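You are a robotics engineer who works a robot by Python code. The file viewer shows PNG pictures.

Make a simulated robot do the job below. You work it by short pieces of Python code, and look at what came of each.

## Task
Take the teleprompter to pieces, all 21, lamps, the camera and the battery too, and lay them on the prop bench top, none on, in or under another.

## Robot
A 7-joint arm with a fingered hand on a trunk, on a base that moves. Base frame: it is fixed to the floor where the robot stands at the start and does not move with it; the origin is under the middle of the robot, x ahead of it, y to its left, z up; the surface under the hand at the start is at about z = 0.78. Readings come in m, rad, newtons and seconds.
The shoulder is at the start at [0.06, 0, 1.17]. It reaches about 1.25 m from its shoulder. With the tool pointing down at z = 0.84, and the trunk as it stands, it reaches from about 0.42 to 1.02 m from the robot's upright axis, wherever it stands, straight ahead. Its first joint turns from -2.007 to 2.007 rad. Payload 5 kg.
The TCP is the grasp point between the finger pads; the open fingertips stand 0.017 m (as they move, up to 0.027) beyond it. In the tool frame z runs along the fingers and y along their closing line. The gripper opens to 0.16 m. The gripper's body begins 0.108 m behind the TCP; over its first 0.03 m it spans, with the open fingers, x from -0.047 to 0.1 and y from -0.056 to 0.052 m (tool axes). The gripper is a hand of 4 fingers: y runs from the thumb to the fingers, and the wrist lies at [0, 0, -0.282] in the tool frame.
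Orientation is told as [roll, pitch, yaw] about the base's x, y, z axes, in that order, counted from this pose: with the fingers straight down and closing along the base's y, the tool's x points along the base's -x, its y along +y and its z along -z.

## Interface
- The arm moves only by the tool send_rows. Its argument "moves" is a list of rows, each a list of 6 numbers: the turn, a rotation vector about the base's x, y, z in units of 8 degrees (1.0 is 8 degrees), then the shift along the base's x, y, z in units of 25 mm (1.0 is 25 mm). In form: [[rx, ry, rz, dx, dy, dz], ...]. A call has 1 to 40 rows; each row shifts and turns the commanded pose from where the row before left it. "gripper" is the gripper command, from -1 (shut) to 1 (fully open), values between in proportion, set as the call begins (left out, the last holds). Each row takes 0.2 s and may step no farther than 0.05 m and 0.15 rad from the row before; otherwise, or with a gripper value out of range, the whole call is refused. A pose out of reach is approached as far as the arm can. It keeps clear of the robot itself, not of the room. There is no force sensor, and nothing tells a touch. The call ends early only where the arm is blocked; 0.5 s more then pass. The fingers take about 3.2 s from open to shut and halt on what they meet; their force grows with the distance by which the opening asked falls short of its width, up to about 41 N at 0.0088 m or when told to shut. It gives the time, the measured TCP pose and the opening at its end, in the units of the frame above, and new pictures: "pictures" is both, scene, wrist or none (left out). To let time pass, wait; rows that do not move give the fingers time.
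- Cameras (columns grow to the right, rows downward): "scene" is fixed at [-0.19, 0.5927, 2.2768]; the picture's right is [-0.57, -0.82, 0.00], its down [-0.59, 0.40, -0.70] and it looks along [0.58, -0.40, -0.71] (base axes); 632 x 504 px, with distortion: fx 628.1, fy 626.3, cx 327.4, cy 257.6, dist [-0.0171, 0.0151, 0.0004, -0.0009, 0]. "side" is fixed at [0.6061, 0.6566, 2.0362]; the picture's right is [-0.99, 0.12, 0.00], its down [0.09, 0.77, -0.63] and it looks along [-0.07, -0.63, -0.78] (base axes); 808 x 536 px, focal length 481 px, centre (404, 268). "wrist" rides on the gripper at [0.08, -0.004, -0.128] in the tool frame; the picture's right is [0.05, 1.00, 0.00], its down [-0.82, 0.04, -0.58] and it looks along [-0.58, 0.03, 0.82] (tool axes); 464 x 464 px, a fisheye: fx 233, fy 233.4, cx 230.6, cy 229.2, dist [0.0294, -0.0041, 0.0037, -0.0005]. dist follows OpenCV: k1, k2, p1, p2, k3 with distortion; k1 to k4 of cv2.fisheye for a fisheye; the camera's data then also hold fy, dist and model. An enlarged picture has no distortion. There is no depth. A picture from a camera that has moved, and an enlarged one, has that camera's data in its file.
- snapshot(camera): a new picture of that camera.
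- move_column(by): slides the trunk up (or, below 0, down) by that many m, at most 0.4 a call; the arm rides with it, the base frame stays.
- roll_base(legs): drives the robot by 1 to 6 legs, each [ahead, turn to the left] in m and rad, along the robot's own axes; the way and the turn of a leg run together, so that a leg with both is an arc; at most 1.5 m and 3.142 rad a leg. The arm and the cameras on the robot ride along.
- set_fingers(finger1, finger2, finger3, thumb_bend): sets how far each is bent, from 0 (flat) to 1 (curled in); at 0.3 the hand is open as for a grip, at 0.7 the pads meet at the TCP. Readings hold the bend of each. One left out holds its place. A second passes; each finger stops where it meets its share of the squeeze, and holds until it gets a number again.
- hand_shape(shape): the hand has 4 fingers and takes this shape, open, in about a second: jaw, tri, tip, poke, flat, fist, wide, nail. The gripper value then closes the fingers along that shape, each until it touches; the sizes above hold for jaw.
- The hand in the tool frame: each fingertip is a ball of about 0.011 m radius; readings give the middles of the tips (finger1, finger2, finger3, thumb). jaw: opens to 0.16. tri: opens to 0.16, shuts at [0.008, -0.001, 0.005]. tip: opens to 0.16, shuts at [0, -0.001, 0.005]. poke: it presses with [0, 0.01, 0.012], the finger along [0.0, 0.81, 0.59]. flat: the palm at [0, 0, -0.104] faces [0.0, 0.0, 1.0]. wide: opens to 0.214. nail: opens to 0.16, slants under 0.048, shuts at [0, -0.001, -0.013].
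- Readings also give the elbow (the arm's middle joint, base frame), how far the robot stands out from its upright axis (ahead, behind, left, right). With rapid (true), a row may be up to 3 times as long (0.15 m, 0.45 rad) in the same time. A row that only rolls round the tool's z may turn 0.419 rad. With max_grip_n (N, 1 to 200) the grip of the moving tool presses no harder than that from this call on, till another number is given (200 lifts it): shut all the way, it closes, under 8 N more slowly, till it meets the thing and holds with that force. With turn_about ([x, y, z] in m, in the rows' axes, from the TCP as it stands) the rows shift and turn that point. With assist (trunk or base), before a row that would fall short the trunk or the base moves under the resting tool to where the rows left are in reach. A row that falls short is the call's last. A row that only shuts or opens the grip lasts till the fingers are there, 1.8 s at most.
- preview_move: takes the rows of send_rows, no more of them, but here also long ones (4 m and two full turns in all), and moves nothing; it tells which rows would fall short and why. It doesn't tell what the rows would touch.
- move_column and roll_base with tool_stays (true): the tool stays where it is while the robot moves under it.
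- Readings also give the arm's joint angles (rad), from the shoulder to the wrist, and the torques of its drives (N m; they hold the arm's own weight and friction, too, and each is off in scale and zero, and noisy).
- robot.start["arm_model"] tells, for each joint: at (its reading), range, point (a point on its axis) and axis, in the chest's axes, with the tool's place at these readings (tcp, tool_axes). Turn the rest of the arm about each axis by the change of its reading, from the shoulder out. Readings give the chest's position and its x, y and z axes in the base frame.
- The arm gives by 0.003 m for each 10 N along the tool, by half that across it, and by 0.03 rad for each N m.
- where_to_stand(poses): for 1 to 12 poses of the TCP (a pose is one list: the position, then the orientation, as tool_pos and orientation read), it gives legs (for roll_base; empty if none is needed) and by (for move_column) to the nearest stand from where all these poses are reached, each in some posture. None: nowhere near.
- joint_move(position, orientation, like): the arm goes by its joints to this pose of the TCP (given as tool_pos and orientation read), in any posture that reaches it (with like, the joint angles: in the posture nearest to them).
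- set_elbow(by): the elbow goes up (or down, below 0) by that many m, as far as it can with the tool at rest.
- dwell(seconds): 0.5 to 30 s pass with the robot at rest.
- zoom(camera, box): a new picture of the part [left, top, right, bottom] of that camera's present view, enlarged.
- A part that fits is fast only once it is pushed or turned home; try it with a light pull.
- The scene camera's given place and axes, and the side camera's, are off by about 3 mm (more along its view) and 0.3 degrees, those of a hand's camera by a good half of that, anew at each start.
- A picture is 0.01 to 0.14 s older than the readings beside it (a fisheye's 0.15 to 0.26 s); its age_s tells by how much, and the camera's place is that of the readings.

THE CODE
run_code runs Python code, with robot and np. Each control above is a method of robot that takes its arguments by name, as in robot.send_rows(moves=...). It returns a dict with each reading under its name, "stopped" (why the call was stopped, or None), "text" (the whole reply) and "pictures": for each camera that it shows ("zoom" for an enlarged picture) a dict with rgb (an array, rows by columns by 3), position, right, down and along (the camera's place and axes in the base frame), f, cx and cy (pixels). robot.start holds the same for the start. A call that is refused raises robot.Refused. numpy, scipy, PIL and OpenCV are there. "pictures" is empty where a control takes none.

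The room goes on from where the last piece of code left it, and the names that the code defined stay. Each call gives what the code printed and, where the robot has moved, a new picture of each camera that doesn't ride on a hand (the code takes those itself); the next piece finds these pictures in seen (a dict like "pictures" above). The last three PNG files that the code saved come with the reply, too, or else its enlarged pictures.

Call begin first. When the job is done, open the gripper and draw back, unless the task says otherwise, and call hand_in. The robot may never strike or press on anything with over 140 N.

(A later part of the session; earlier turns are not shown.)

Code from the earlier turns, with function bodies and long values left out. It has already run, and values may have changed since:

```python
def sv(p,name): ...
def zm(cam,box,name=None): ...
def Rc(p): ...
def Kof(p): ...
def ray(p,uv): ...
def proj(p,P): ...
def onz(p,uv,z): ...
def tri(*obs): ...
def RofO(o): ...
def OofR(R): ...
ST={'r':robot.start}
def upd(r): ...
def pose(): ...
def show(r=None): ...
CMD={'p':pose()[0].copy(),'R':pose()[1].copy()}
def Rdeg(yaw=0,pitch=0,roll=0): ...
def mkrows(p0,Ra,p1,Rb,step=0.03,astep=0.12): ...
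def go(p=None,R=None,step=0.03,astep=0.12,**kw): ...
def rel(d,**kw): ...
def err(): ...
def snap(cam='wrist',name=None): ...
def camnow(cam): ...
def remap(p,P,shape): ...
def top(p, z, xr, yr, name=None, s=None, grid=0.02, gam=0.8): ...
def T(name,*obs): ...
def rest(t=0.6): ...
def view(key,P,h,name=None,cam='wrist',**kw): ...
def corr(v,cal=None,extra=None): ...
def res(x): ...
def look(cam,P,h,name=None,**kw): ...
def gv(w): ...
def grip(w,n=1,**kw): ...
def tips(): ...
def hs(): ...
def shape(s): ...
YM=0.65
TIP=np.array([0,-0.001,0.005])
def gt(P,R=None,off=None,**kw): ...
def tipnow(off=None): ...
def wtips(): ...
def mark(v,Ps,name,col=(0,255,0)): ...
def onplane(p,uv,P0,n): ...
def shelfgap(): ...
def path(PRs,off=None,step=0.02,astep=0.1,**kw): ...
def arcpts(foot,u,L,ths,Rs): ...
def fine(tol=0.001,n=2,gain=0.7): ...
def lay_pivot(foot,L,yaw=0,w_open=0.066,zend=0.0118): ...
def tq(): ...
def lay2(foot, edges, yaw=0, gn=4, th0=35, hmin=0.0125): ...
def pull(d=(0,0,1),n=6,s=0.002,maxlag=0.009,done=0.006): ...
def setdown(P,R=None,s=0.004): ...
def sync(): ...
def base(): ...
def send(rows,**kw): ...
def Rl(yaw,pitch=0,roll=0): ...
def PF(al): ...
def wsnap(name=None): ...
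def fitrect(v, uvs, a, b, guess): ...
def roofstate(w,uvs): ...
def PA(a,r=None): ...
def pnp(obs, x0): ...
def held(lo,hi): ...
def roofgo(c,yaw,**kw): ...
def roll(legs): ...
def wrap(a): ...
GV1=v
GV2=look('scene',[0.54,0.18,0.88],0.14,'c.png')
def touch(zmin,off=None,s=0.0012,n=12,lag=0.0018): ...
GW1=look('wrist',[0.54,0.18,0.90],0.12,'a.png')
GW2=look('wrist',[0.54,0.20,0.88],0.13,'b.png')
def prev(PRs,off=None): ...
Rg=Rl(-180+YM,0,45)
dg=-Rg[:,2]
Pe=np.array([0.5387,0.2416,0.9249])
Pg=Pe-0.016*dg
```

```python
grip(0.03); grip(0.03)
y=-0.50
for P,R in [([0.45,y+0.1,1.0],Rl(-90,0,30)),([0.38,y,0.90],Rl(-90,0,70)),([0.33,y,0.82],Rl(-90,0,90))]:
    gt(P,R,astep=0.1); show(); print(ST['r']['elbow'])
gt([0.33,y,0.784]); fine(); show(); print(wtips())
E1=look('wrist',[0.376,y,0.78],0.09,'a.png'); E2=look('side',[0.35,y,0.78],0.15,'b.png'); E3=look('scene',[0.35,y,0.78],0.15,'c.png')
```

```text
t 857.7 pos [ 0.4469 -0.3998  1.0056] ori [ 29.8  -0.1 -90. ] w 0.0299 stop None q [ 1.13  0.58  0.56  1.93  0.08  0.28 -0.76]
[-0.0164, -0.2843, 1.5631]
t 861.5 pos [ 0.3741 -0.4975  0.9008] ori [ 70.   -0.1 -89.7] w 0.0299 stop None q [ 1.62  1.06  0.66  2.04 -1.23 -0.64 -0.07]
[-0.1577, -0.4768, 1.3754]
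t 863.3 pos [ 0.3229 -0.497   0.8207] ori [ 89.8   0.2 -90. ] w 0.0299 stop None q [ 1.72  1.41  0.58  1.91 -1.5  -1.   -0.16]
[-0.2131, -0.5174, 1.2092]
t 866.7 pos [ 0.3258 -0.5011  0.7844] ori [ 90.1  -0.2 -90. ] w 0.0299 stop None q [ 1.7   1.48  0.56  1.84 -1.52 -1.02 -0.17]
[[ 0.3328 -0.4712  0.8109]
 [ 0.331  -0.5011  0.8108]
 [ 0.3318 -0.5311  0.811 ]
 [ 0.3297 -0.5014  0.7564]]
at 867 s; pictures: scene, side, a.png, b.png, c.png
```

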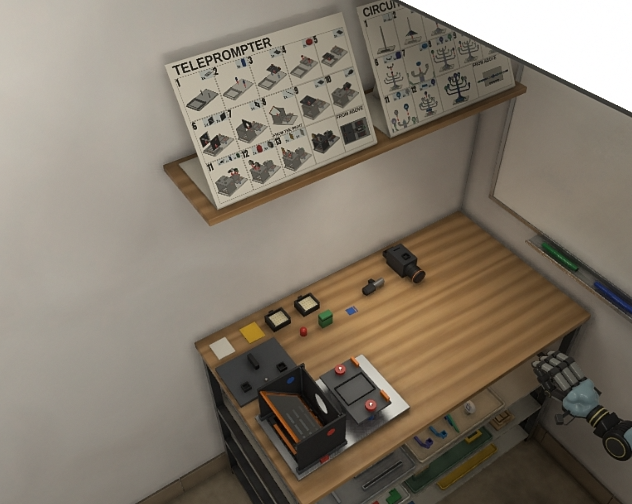

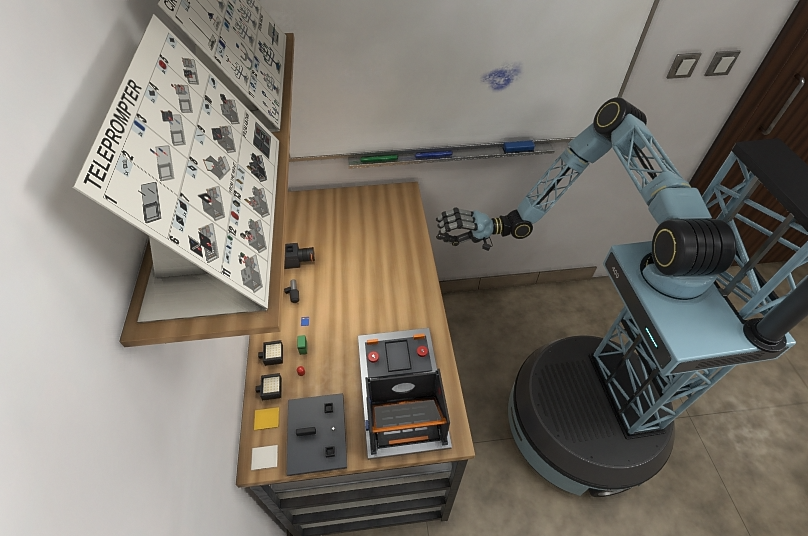

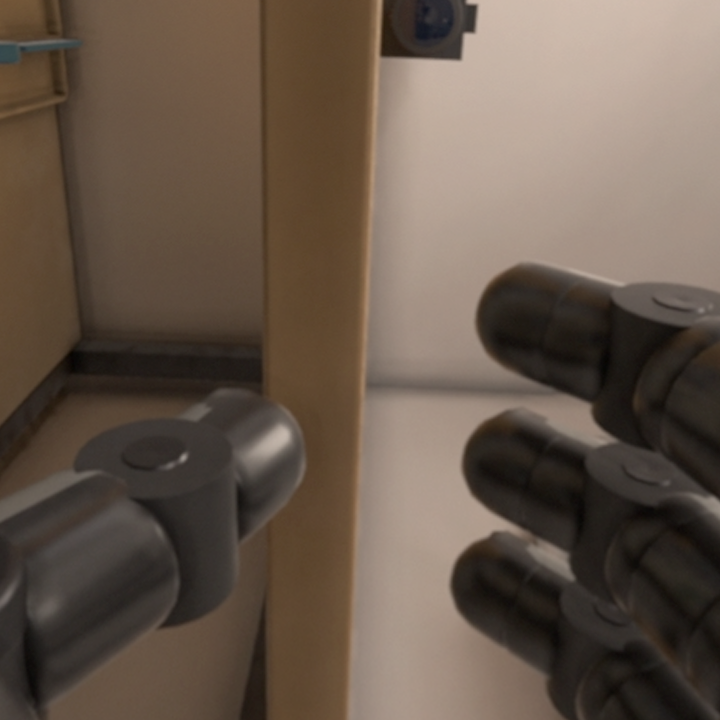

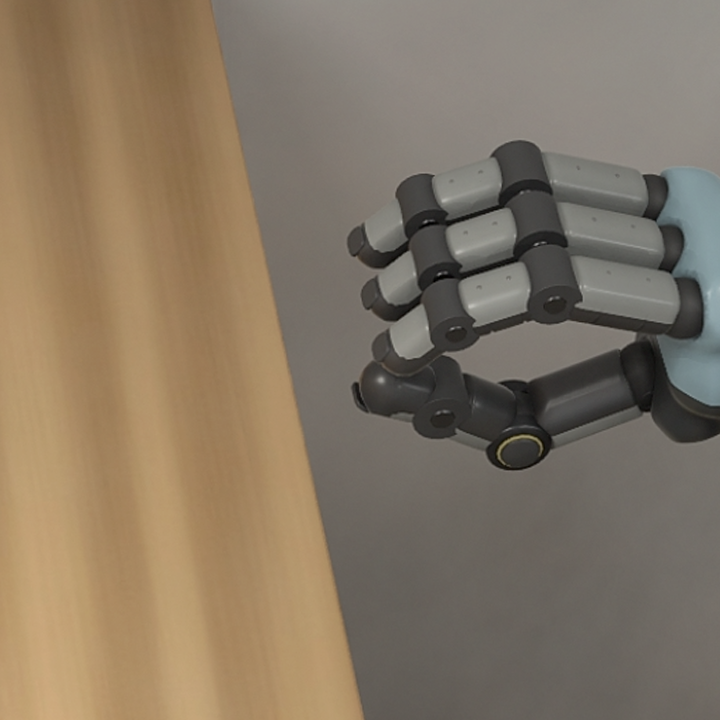

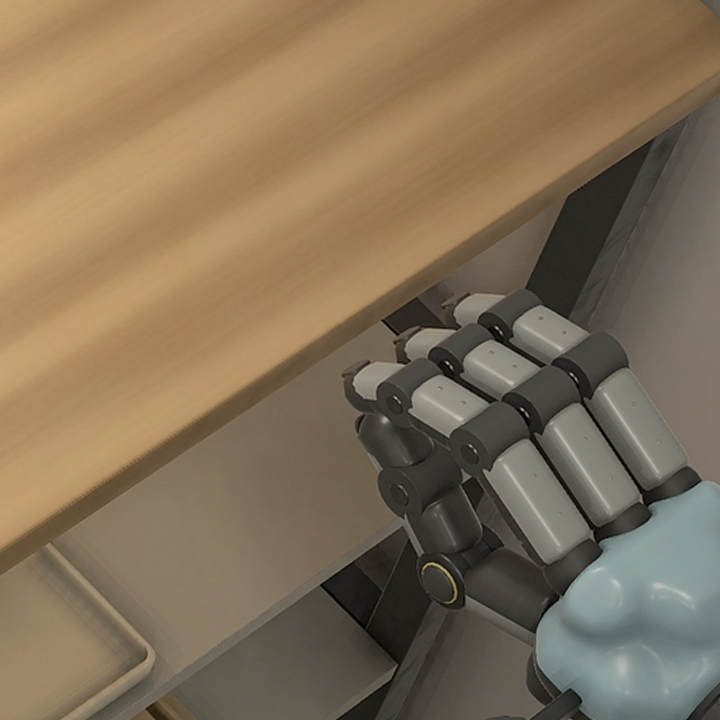

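```python
print(onz(E2,(290,370),0.78),onz(E3,(340,326),0.78),onplane(E1,(366,360),[0.377,0,0],[1,0,0]),onplane(E1,(265,360),[0.377,0,0],[1,0,0]))
gt([0.33,y,0.84]); gt([0.38,y,0.92],Rl(-90,0,70),astep=0.1); gt([0.45,-0.35,1.02],Rl(-90,0,30),astep=0.1); gt([0.50,0.05,1.08],Rl(-135,0,20))
gt(Pe+0.06*dg+[0,0,0.04],Rg); gt(Pe+0.03*dg,Rg,step=0.015); fine(); show(); print(ST['r']['elbow'],wtips())
v=look('wrist',Pe,0.09); mark(v,[Pe+[0.087,0.001,0],Pe-[0.087,0.001,0],Pe,Pg],'a.png'); v2=look('scene',Pe,0.11); mark(v2,[Pe+[0.087,0.001,0],Pe-[0.087,0.001,0],Pe,*wtips()],'b.png')
```

```text
[ 0.3748 -0.4925  0.78  ] [ 0.3714 -0.5049  0.78  ] [ 0.377  -0.4994  0.7807] [ 0.377  -0.5006  0.7553]
t 881.9 pos [0.5389 0.2661 0.9511] ori [  45.     0.1 -179.2] w 0.0299 stop None q [-0.35  1.1   0.44  1.11 -0.96  1.65  2.53]
[0.2456, 0.1695, 1.356] [[0.569  0.2427 0.9649]
 [0.5391 0.2437 0.966 ]
 [0.5091 0.2427 0.9656]
 [0.5385 0.2832 0.9286]]
at 882 s; pictures: scene, side, a.png, b.png
```

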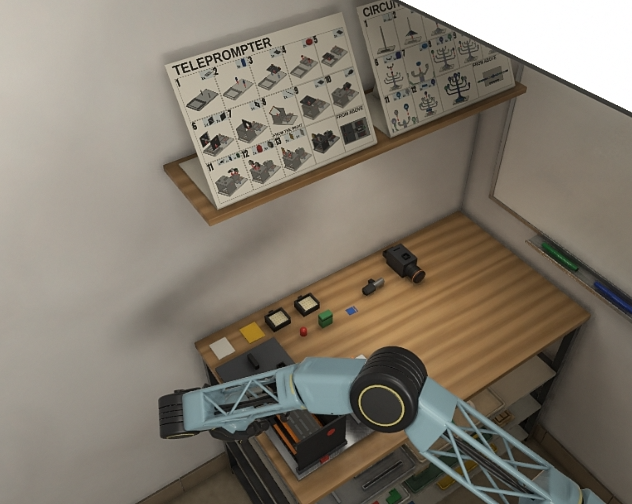

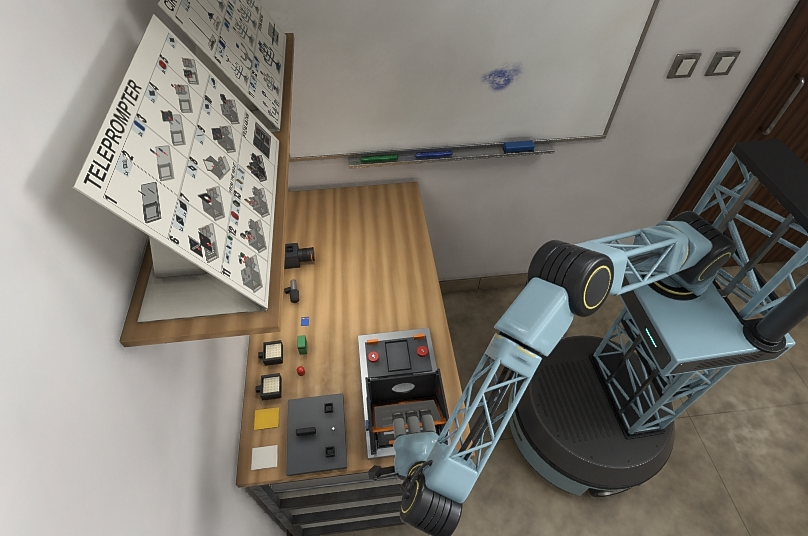

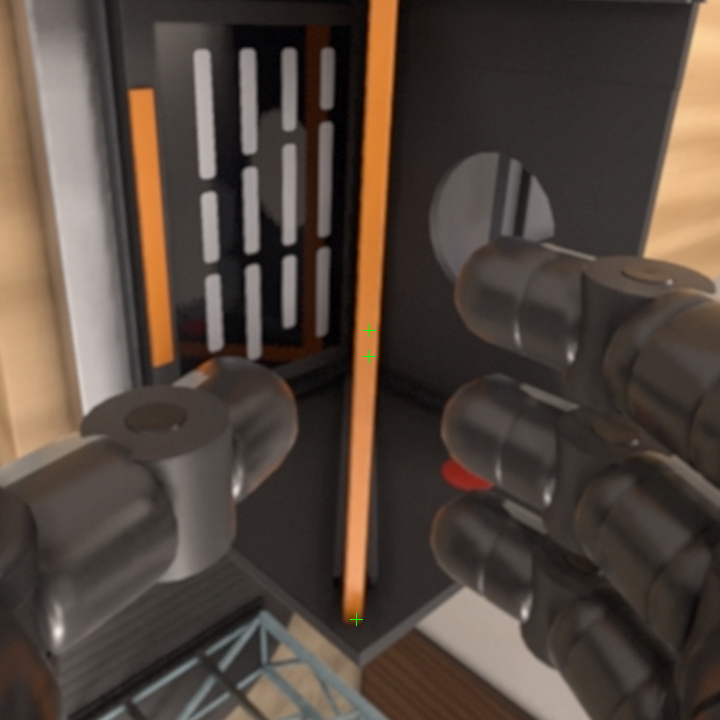

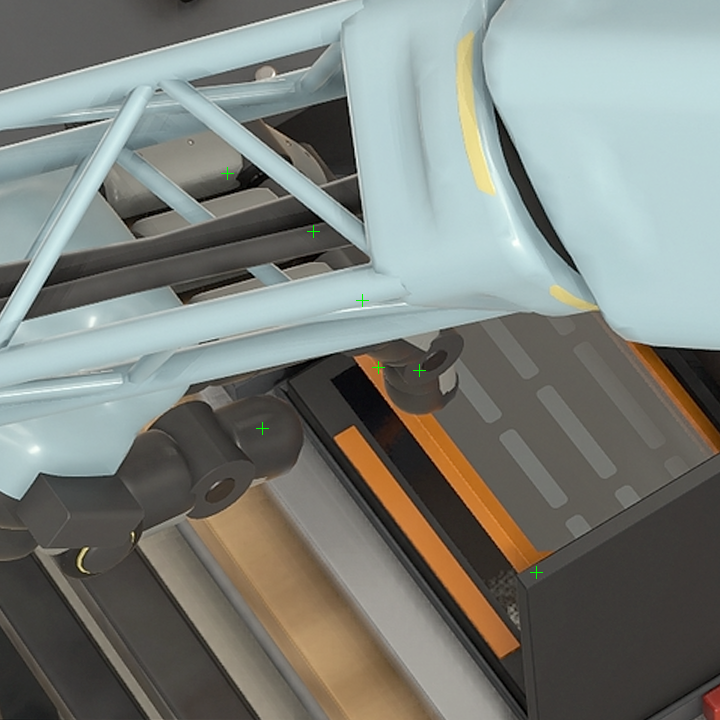

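```python
Pg=Pe-0.018*dg
gt(Pg,step=0.008); fine(); print(tipnow()-Pg)
send([[0]*6],gripper=gv(0.008),max_grip_n=10); rest(0.5); hs()
send([[0]*6],gripper=gv(0.002)); rest(0.8); hs()
send([[0]*6],gripper=-1,max_grip_n=25); rest(0.8); hs(); print(err())
look('wrist',Pe,0.09,'a.png')
pull(d=dg,done=0.005)
look('wrist',Pe,0.09,'b.png'); look('side',[0.54,0.18,0.88],0.14,'c.png')
```

```text
[-0.0005 -0.0007  0.0009]
w 0.0075 bend [0.68, 0.68, 0.68, 0.68] tips [[0.0295, 0.0157, 0.0052], [-0.0009, 0.0143, 0.0056], [-0.0304, 0.014, 0.0059], [-0.0001, -0.0165, 0.0036]]
w 0.0009 bend [0.7, 0.7, 0.71, 0.7] tips [[0.0302, 0.01, 0.0059], [-0.0004, 0.0087, 0.0055], [-0.0293, 0.0091, 0.0059], [0.0, -0.0124, 0.0028]]
w 0.0 bend [0.71, 0.71, 0.71, 0.71] tips [[0.0306, 0.0098, 0.0063], [-0.0004, 0.0087, 0.0055], [-0.0304, 0.0093, 0.0052], [0.0007, -0.011, 0.0031]]
(array([-0.0004, -0.0008,  0.0005]), array([-0.15, -0.12,  0.13]))
moved 0.0015 lag 0.0005 w 0.0000 [-52.75 -13.17]
moved 0.0039 lag 0.0001 w 0.0000 [-53.18 -13.48]
moved 0.0061 lag -0.0001 w 0.0000 [-52.21 -13.35]
at 895 s; pictures: scene, side, a.png, b.png, c.png
```

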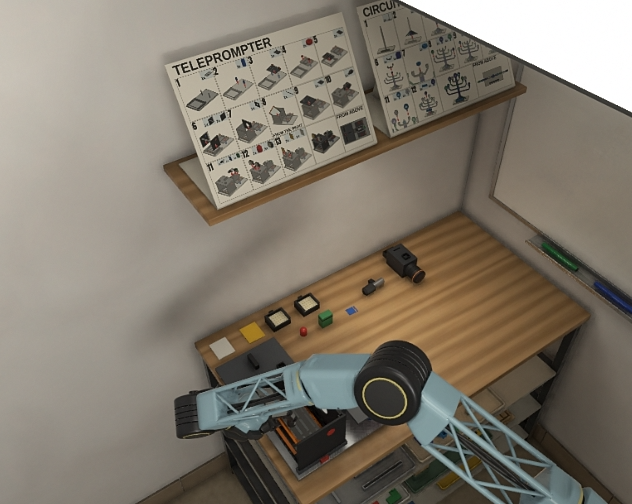

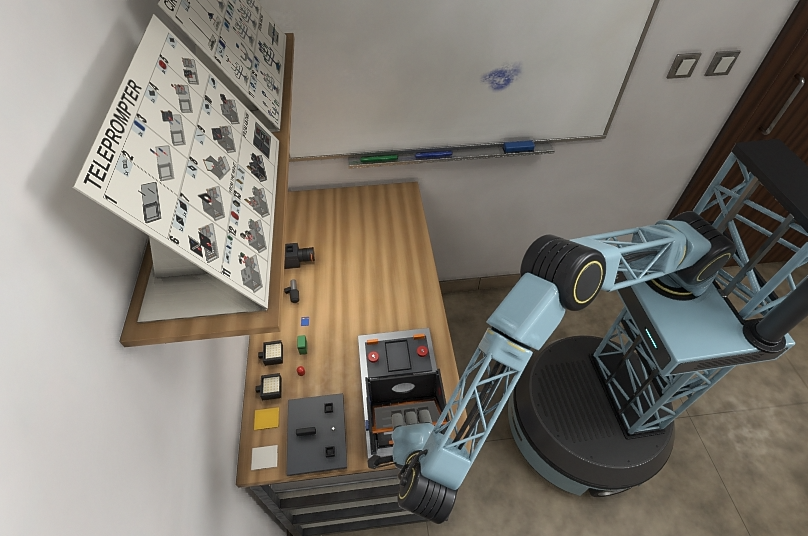

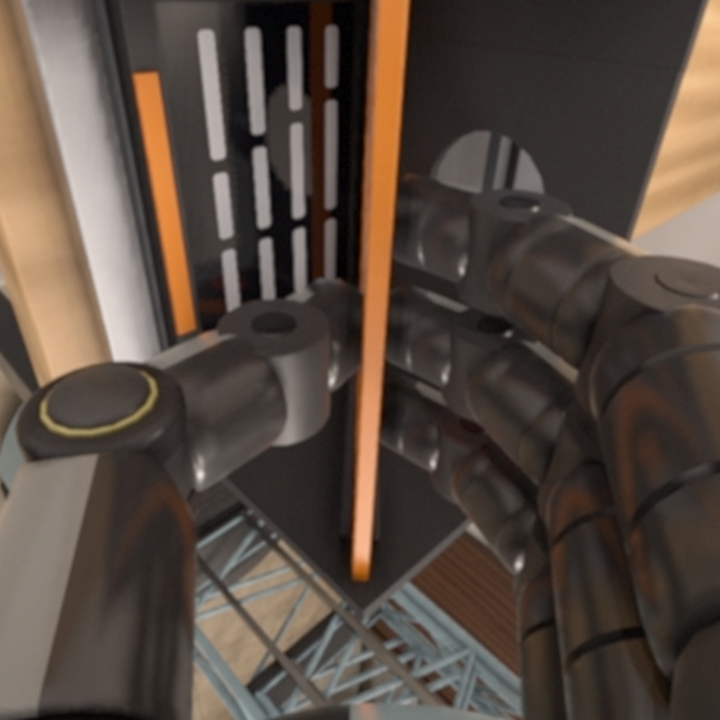

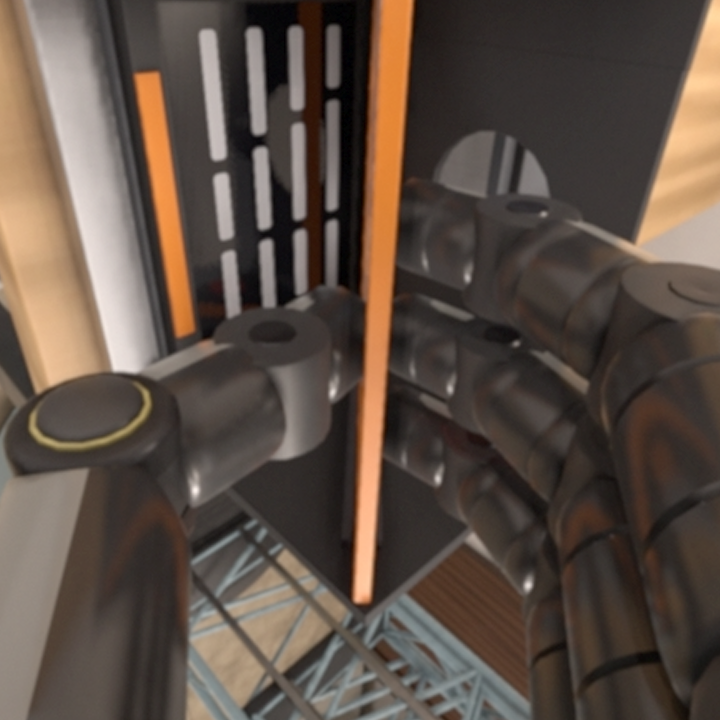

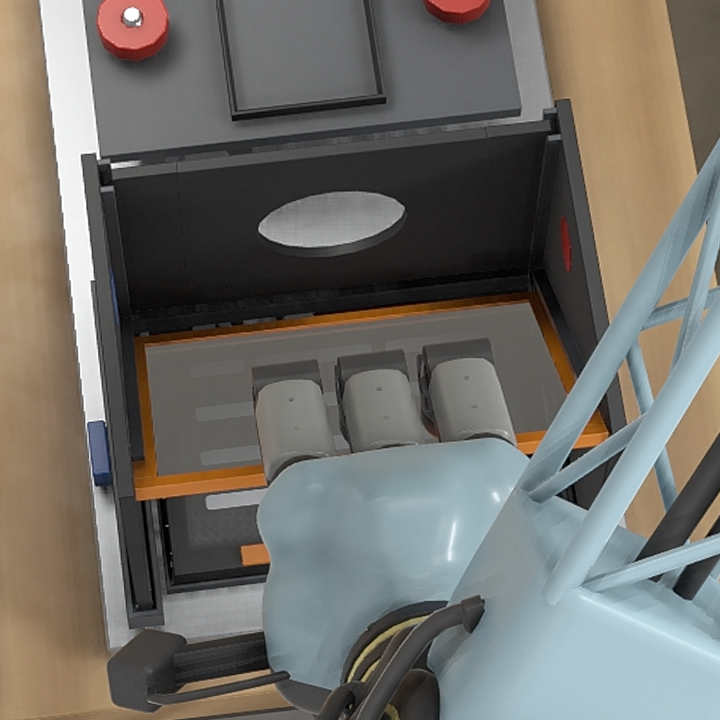

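```python
rel(dg*0.05,step=0.006); rest(0.5); print(err(),tq())
rel(dg*0.055,step=0.006); rest(0.5); print(err(),tq()); hs(); show()
w=wsnap('a.png'); look('side',[0.54,0.24,0.92],0.16,'c.png')
```

```text
(array([-0.0001, -0.0016, -0.0001]), array([-0.15, -0.12,  0.13])) [  0.78 -52.63   5.27 -14.23  -0.96   0.88   0.06]
(array([ 0.0008, -0.0007, -0.0014]), array([-0.2 , -0.12,  0.13])) [  0.9  -53.49   4.64 -14.06  -1.02   0.76   0.07]
w 0.0 bend [0.71, 0.71, 0.71, 0.71] tips [[0.0306, 0.0098, 0.0063], [0.0001, 0.0079, 0.0062], [-0.0304, 0.0093, 0.0052], [0.0007, -0.011, 0.0031]]
t 900.2 pos [0.5387 0.3095 0.9935] ori [  45.2    0.1 -179.2] w 0.0 stop None q [-0.41  1.11  0.45  0.98 -0.94  1.75  2.48]
at 900 s; pictures: scene, side, a.png, c.png
```

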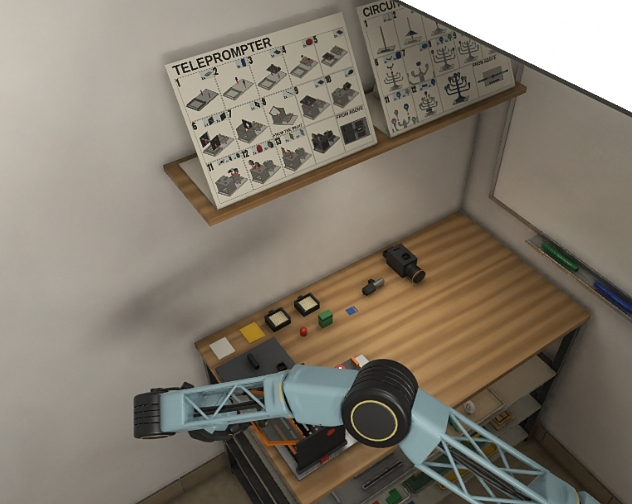

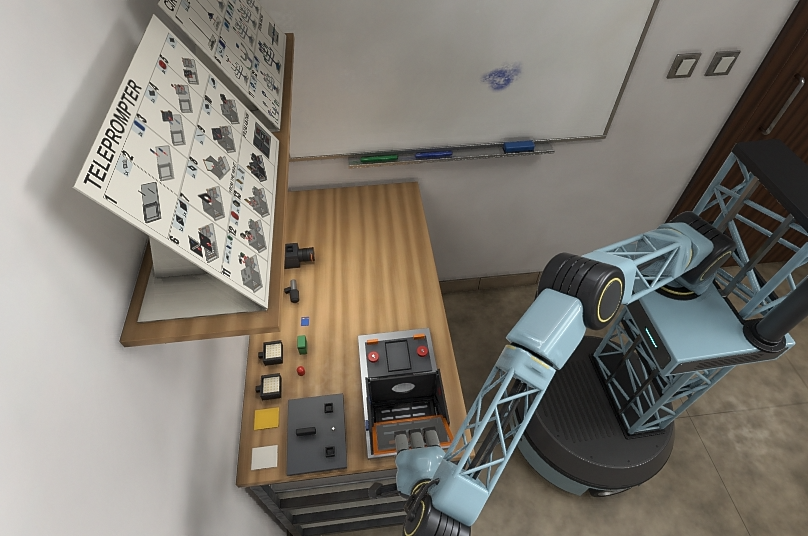

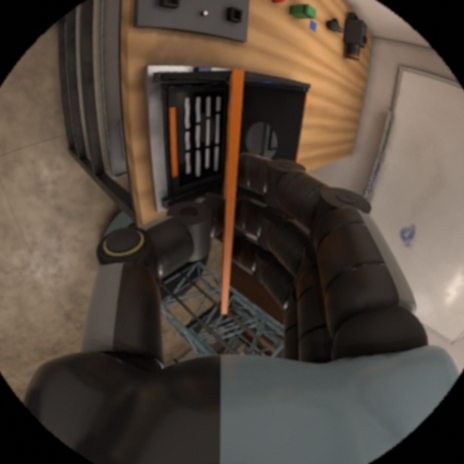

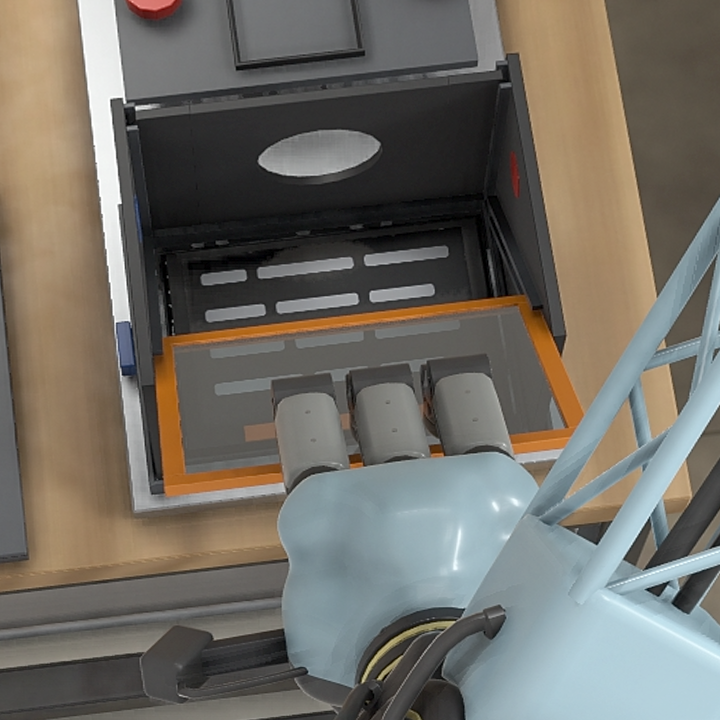

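```python
send([[0]*6],max_grip_n=30)
rel(dg*0.036,step=0.004); rest(1.0); hs(); show(); w1=wsnap('a.png'); rest(3.0); w2=wsnap('b.png'); v=look('side',[0.54,0.27,0.96],0.16,'c.png')
```

```text
w 0.0 bend [0.71, 0.71, 0.71, 0.71] tips [[0.0306, 0.0098, 0.0063], [0.0001, 0.0079, 0.0062], [-0.031, 0.009, 0.006], [0.0007, -0.011, 0.0031]]
t 903.8 pos [0.5387 0.3347 1.0192] ori [  45.     0.1 -179.2] w 0.0 stop None q [-0.44  1.13  0.46  0.88 -0.96  1.82  2.44]
at 907 s; pictures: scene, side, a.png, b.png, c.png
```

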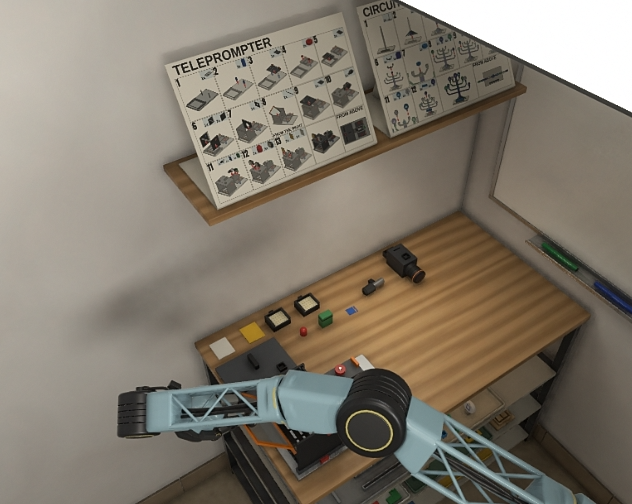

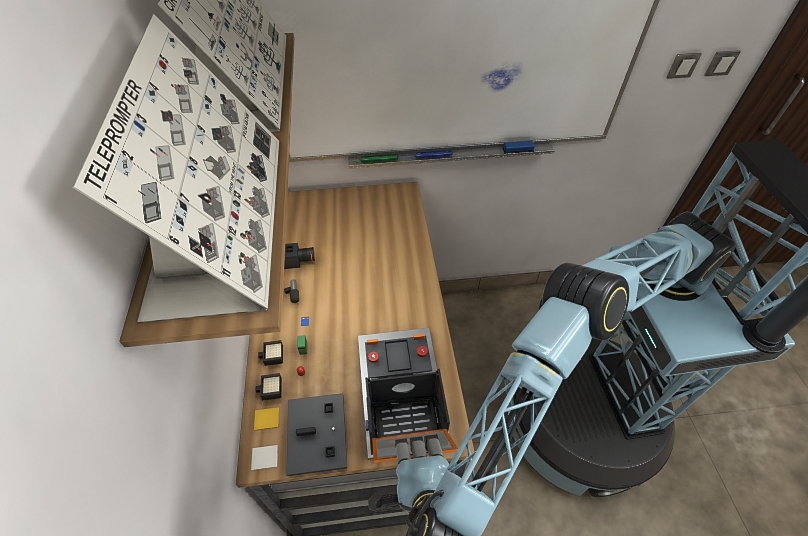

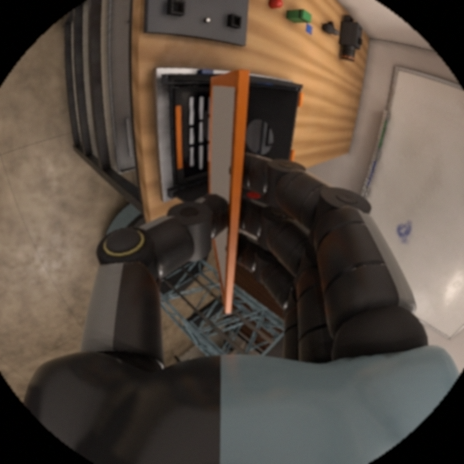

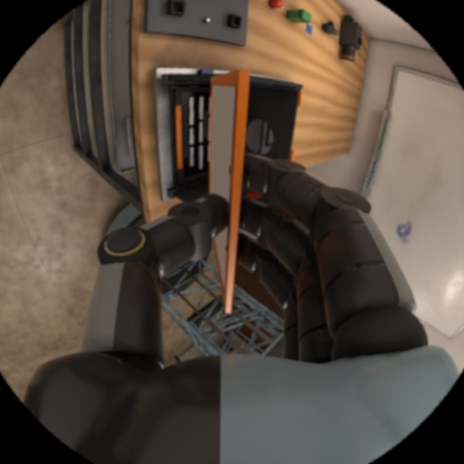

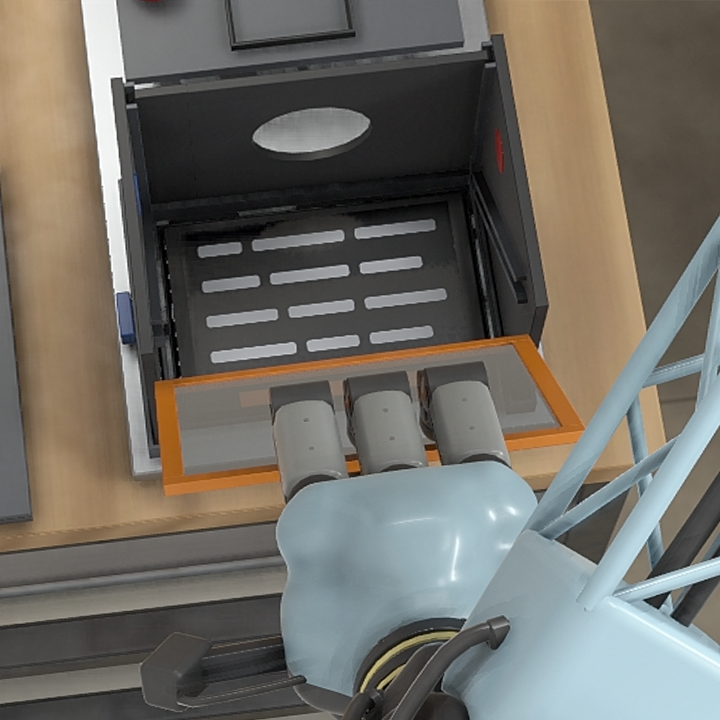

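```python
rel([0,-0.002,0.05],step=0.01)
gt([0.53,0.29,1.11],Rl(-175,0,32),step=0.02,astep=0.07); show()
gt([0.52,0.03,1.11],Rl(-135,0,22),step=0.025,astep=0.08); rest(); w=wsnap('a.png')
gt([0.50,-0.35,1.00],Rl(-90,0,30),step=0.025,astep=0.08); show()
gt([0.41,-0.50,0.91],Rl(-90,0,65),step=0.02,astep=0.07); rest(); show(); w=wsnap('b.png')
```

```text
t 909.8 pos [0.5341 0.2909 1.1149] ori [  31.9    0.2 -175. ] w 0.0 stop None q [-0.26  0.87  0.57  1.14 -0.85  1.65  2.37]
t 917.3 pos [ 0.5021 -0.3481  1.0042] ori [ 30.1  -0.1 -90. ] w 0.0 stop None q [ 1.31  0.8   1.01  1.89 -1.02  0.43  0.28]
t 920.6 pos [ 0.4095 -0.501   0.9111] ori [ 64.7   0.1 -90. ] w 0.0 stop None q [ 1.41  0.94  0.5   1.99 -1.18 -0.66  0.1 ]
at 921 s; pictures: scene, side, a.png, b.png
```

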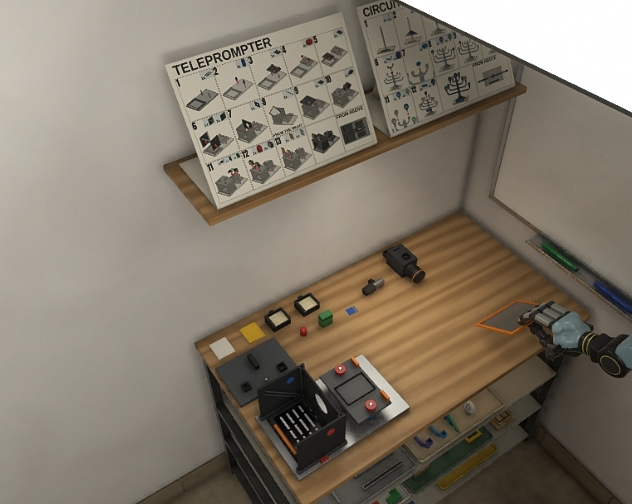

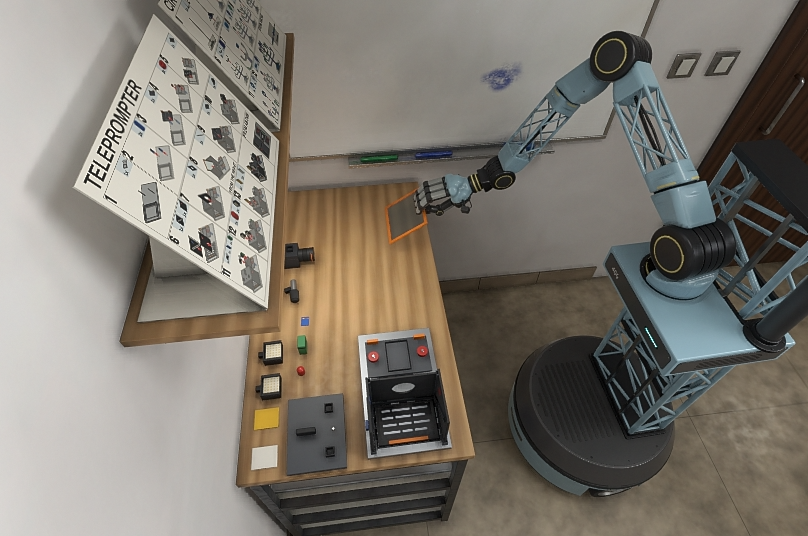

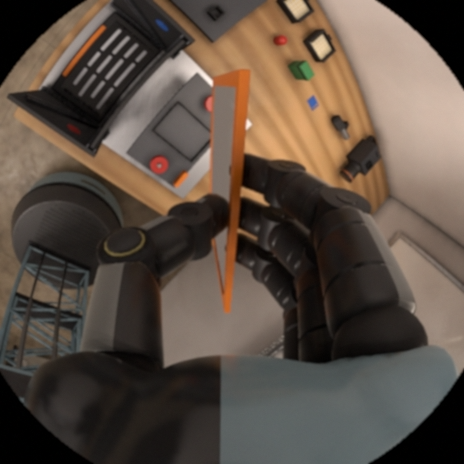

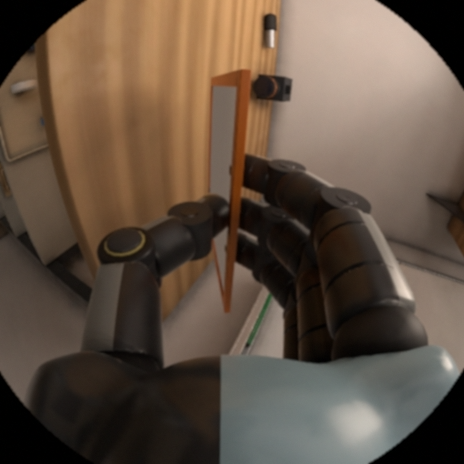

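```python
gt([0.37,-0.50,0.86],Rl(-90,0,85),step=0.015,astep=0.06); gt([0.355,-0.50,0.828],Rl(-90,0,93),step=0.008,astep=0.05); fine(); print(tipnow())
gt([0.355,-0.50,0.80],step=0.003); gt([0.355,-0.50,0.786],Rl(-90,0,92),step=0.002); rest(0.5); print(wtips(),tq())
look('wrist',[0.40,-0.5,0.783],0.1,'a.png'); look('scene',[0.40,-0.5,0.783],0.14,'b.png')
```

```text
[ 0.3558 -0.5021  0.8297]
[[ 0.3567 -0.4718  0.7948]
 [ 0.3554 -0.5021  0.7939]
 [ 0.3553 -0.5319  0.7947]
 [ 0.3545 -0.5014  0.7754]] [  0.84 -43.31   9.89  -2.26  -0.2   -2.41   0.12]
at 931 s; pictures: scene, side, a.png, b.png
```

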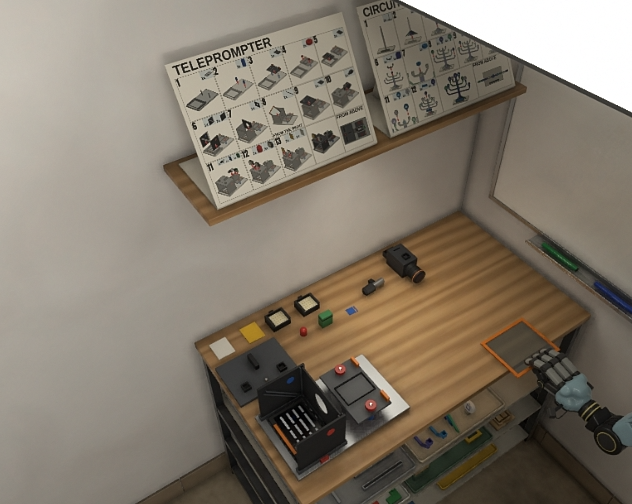

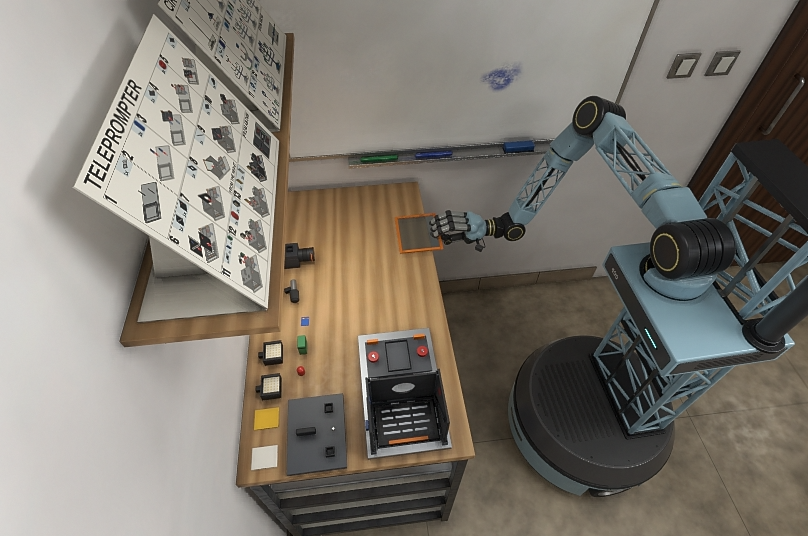

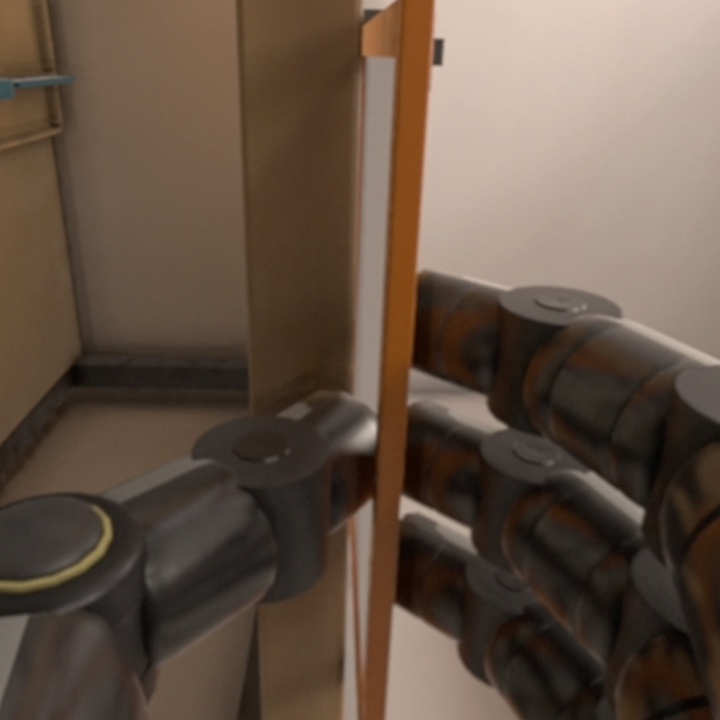

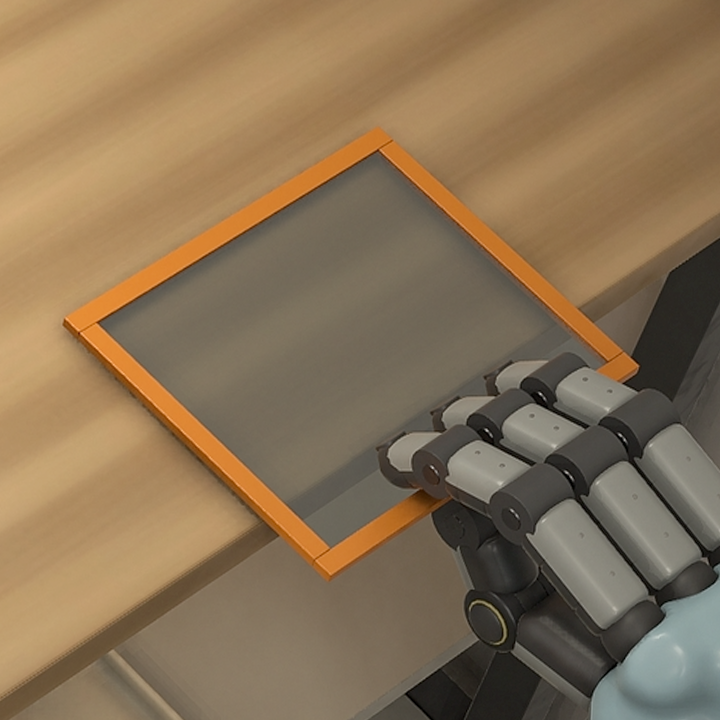

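```python
rel([0,0,-0.0015]); send([[0]*6],max_grip_n=6); rest(0.5); grip(0.008); rest(0.5); grip(0.03); rest(0.5)
rel([-0.06,0,0],step=0.01); rest(); v=look('scene',[0.40,-0.5,0.783],0.14,'a.png')
FO=np.array([0,0.0085,0.006])   # middle fingertip when shut
gt([0.29,-0.5,0.83]); gt([0.30,-0.5,0.83],Rl(-90,0,45),astep=0.1,gripper=gv(0.002)); gt([0.305,-0.5,0.82],Rl(-90,0,-5),astep=0.1); rest(); show(); hs()
v=look('wrist',[0.36,-0.5,0.783],0.11,'b.png')
```

```text
t 944.1 pos [ 0.3071 -0.4995  0.824 ] ori [ -4.6  -0.1 -90.1] w 0.0 stop None q [ 0.38  0.94 -0.58  1.7  -2.52 -0.75  1.92]
w 0.0 bend [0.72, 0.7, 0.72, 0.7] tips [[0.0304, 0.0037, 0.0061], [0.001, 0.0097, 0.006], [-0.0298, 0.0063, 0.0049], [0.0005, -0.0099, 0.0032]]
at 944 s; pictures: scene, side, a.png, b.png
```

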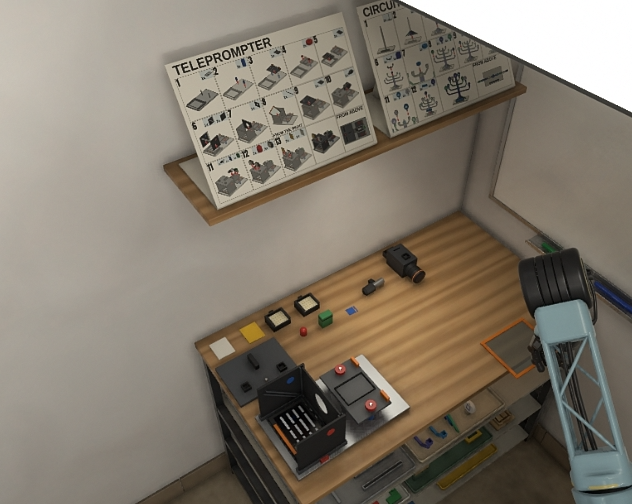

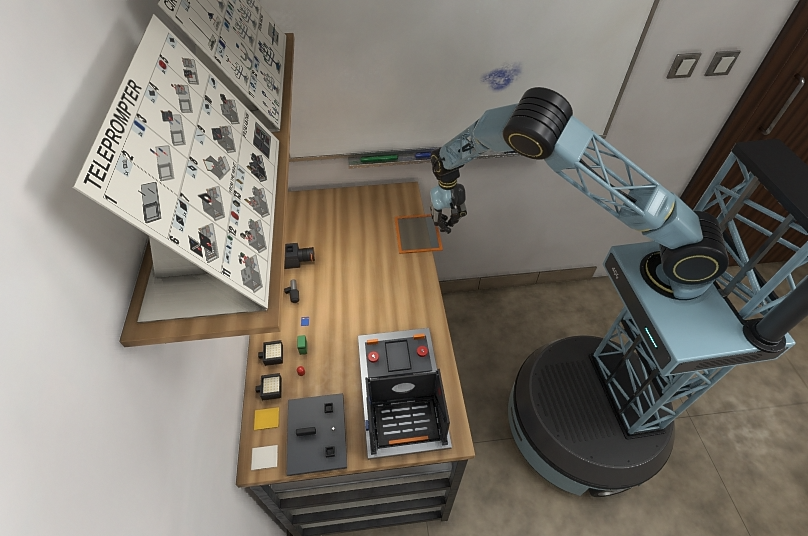

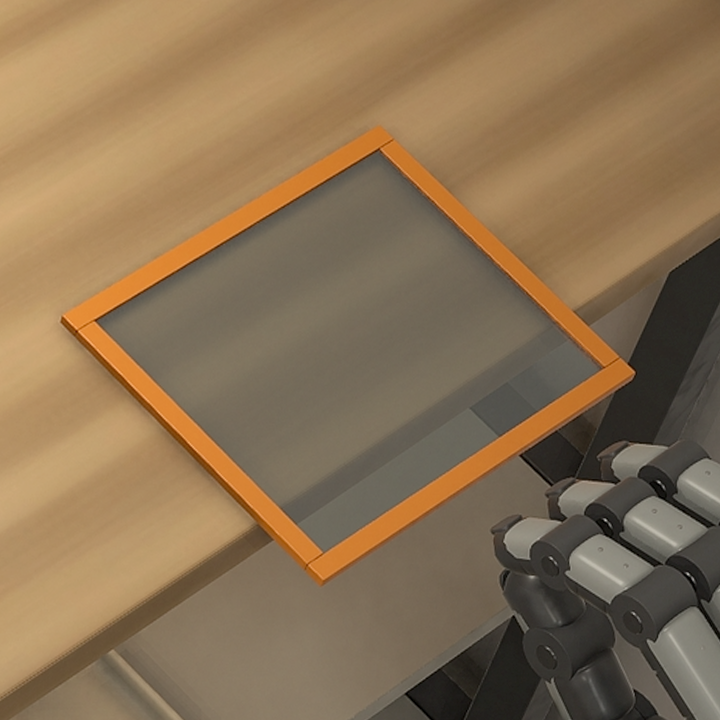

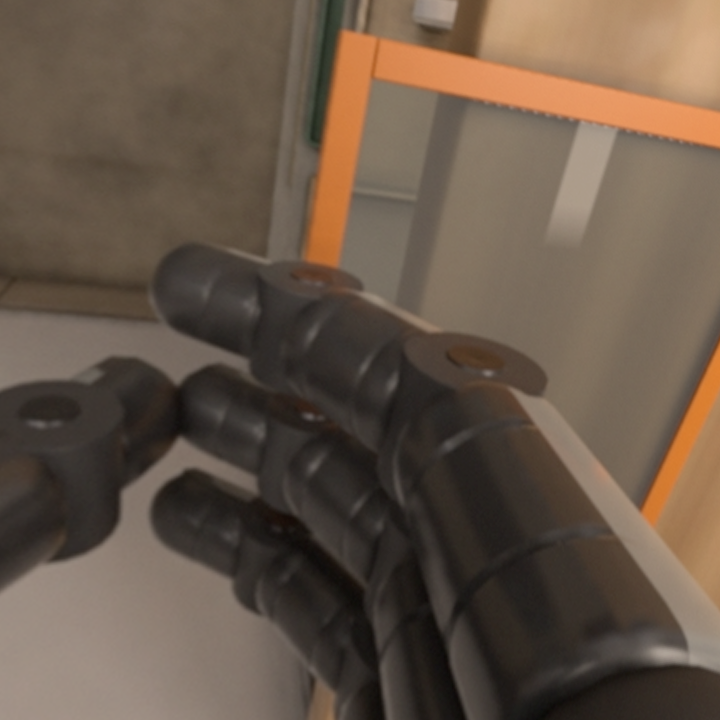

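```python
vs=look('scene',[0.40,-0.5,0.783],0.14); GC=np.array([onz(vs,a,0.785) for a in [(61,316),(382,125),(636,373),(323,582)]]); print(GC)
def jm(P,R,like):
    p=np.array(P,float)-R@TIP
    r=upd(robot.joint_move(position=[float(a) for a in p],orientation=[float(a) for a in OofR(R)],like=like)); sync(); show(); print(ST['r']['elbow'])
gt([0.27,-0.40,1.02],Rl(-90,0,-3),gripper=gv(0.15)); show()
jm([0.27,-0.40,1.02],Rl(-90,0,-3),[0.7,0.45,0,1.9,0,0.8,-0.7])
gt([0.22,-0.5,0.84]); grip(0.15); rest(); hs(); FO=tips()[:3].mean(0); print(FO)
gt([0.315,-0.502,0.80],off=FO,step=0.015); fine(); print(wtips())
look('wrist',[0.33,-0.5,0.79],0.07,'b.png'); look('side',[0.33,-0.5,0.80],0.1,'c.png')
```

```text
[[ 0.4868 -0.4141  0.785 ]
 [ 0.4835 -0.5909  0.785 ]
 [ 0.3339 -0.5877  0.785 ]
 [ 0.3365 -0.4118  0.785 ]]
t 946.2 pos [ 0.2711 -0.3997  1.0208] ori [ -2.9   0.1 -90.1] w 0.1499 stop None q [ 0.01  0.6  -0.92  1.95 -2.58 -0.92  1.96]
t 952.2 pos [ 0.2723 -0.4004  1.025 ] ori [ -3.1  -0.1 -89.8] w 0.1499 stop None q [ 0.72  0.42  0.    1.94 -0.05  0.82 -0.65]
[0.011, -0.175, 1.6039]
w 0.1499 bend [0.33, 0.33, 0.32, 0.33] tips [[0.0297, 0.0848, 0.0066], [0.0001, 0.0852, 0.0064], [-0.0297, 0.0864, 0.0073], [-0.0005, -0.0886, 0.0039]]
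[0.     0.0855 0.0068]
[[ 0.3144 -0.4717  0.7998]
 [ 0.315  -0.5013  0.8   ]
 [ 0.3162 -0.5311  0.799 ]
 [ 0.1415 -0.5025  0.8115]]
at 959 s; pictures: scene, side, b.png, c.png
```

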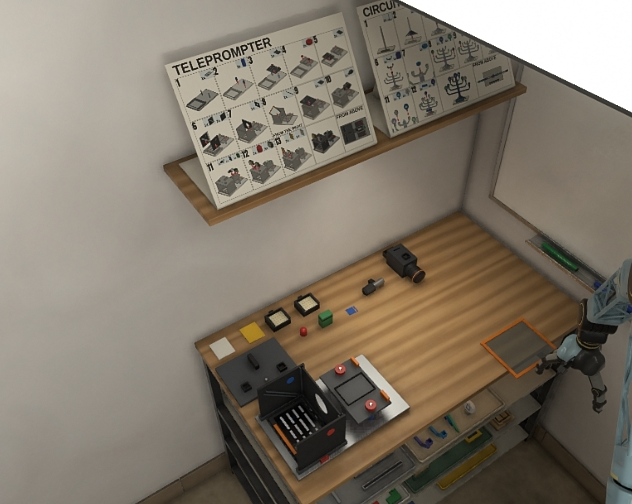

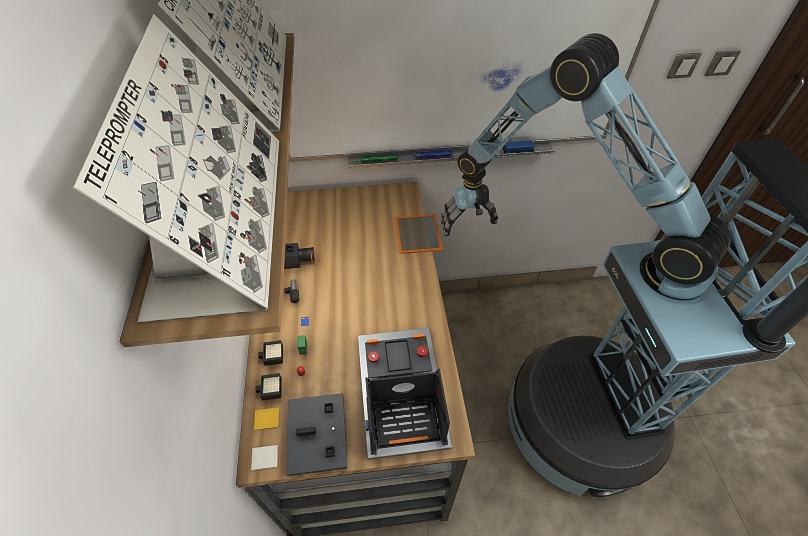

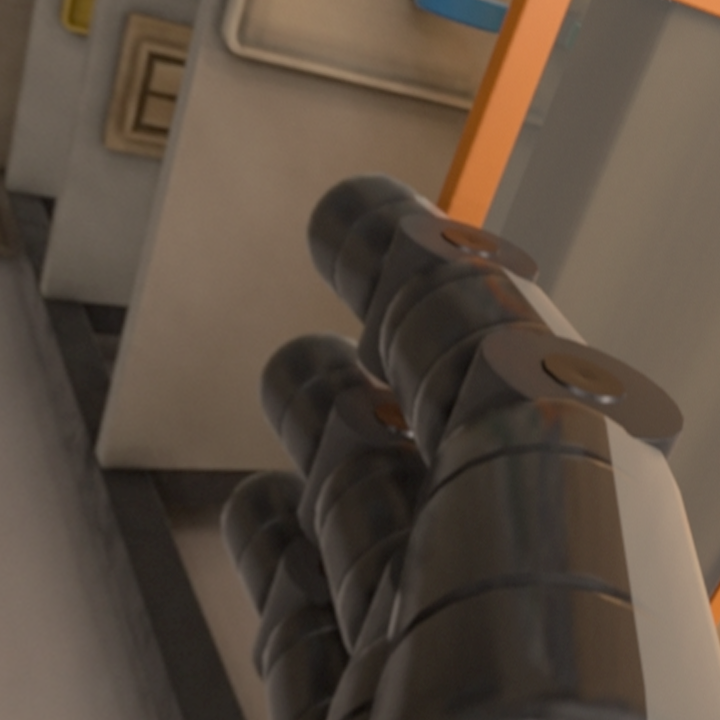

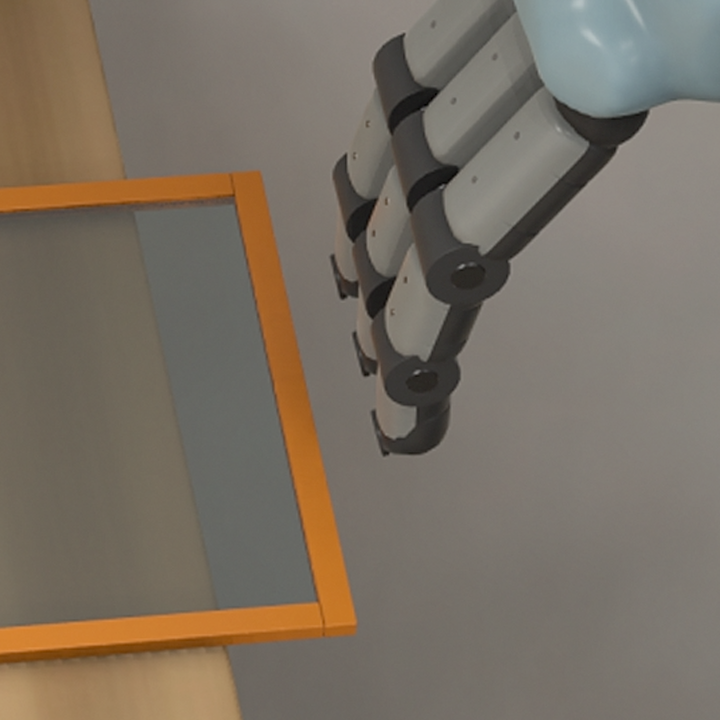

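```python
gt([0.315,-0.501,0.787],off=FO,step=0.005); gt([0.358,-0.501,0.787],off=FO,step=0.004); rest(0.5); print(wtips()[:3].mean(0))
gt([0.354,-0.501,0.7935],off=FO,step=0.003); fine(); print(wtips()[:3].mean(0),tq())
gt([0.42,-0.501,0.7935],off=FO,step=0.005); rest(0.5); print(wtips(),err(),tq())
look('side',[0.46,-0.5,0.785],0.13,'c.png')
```

```text
[ 0.3583 -0.5     0.7859]
[ 0.3528 -0.5011  0.7939] [  0.95 -43.98  -0.78 -10.58  -0.07  -0.33   0.03]
[[ 0.4185 -0.4709  0.7936]
 [ 0.4191 -0.5005  0.7939]
 [ 0.4202 -0.5311  0.7939]
 [ 0.247  -0.5007  0.8048]] (array([-0.0007,  0.0004, -0.0003]), array([-0.06, -0.17,  0.  ])) [  0.66 -46.02  -0.45 -11.13  -0.08  -0.37   0.02]
at 970 s; pictures: scene, side, c.png
```

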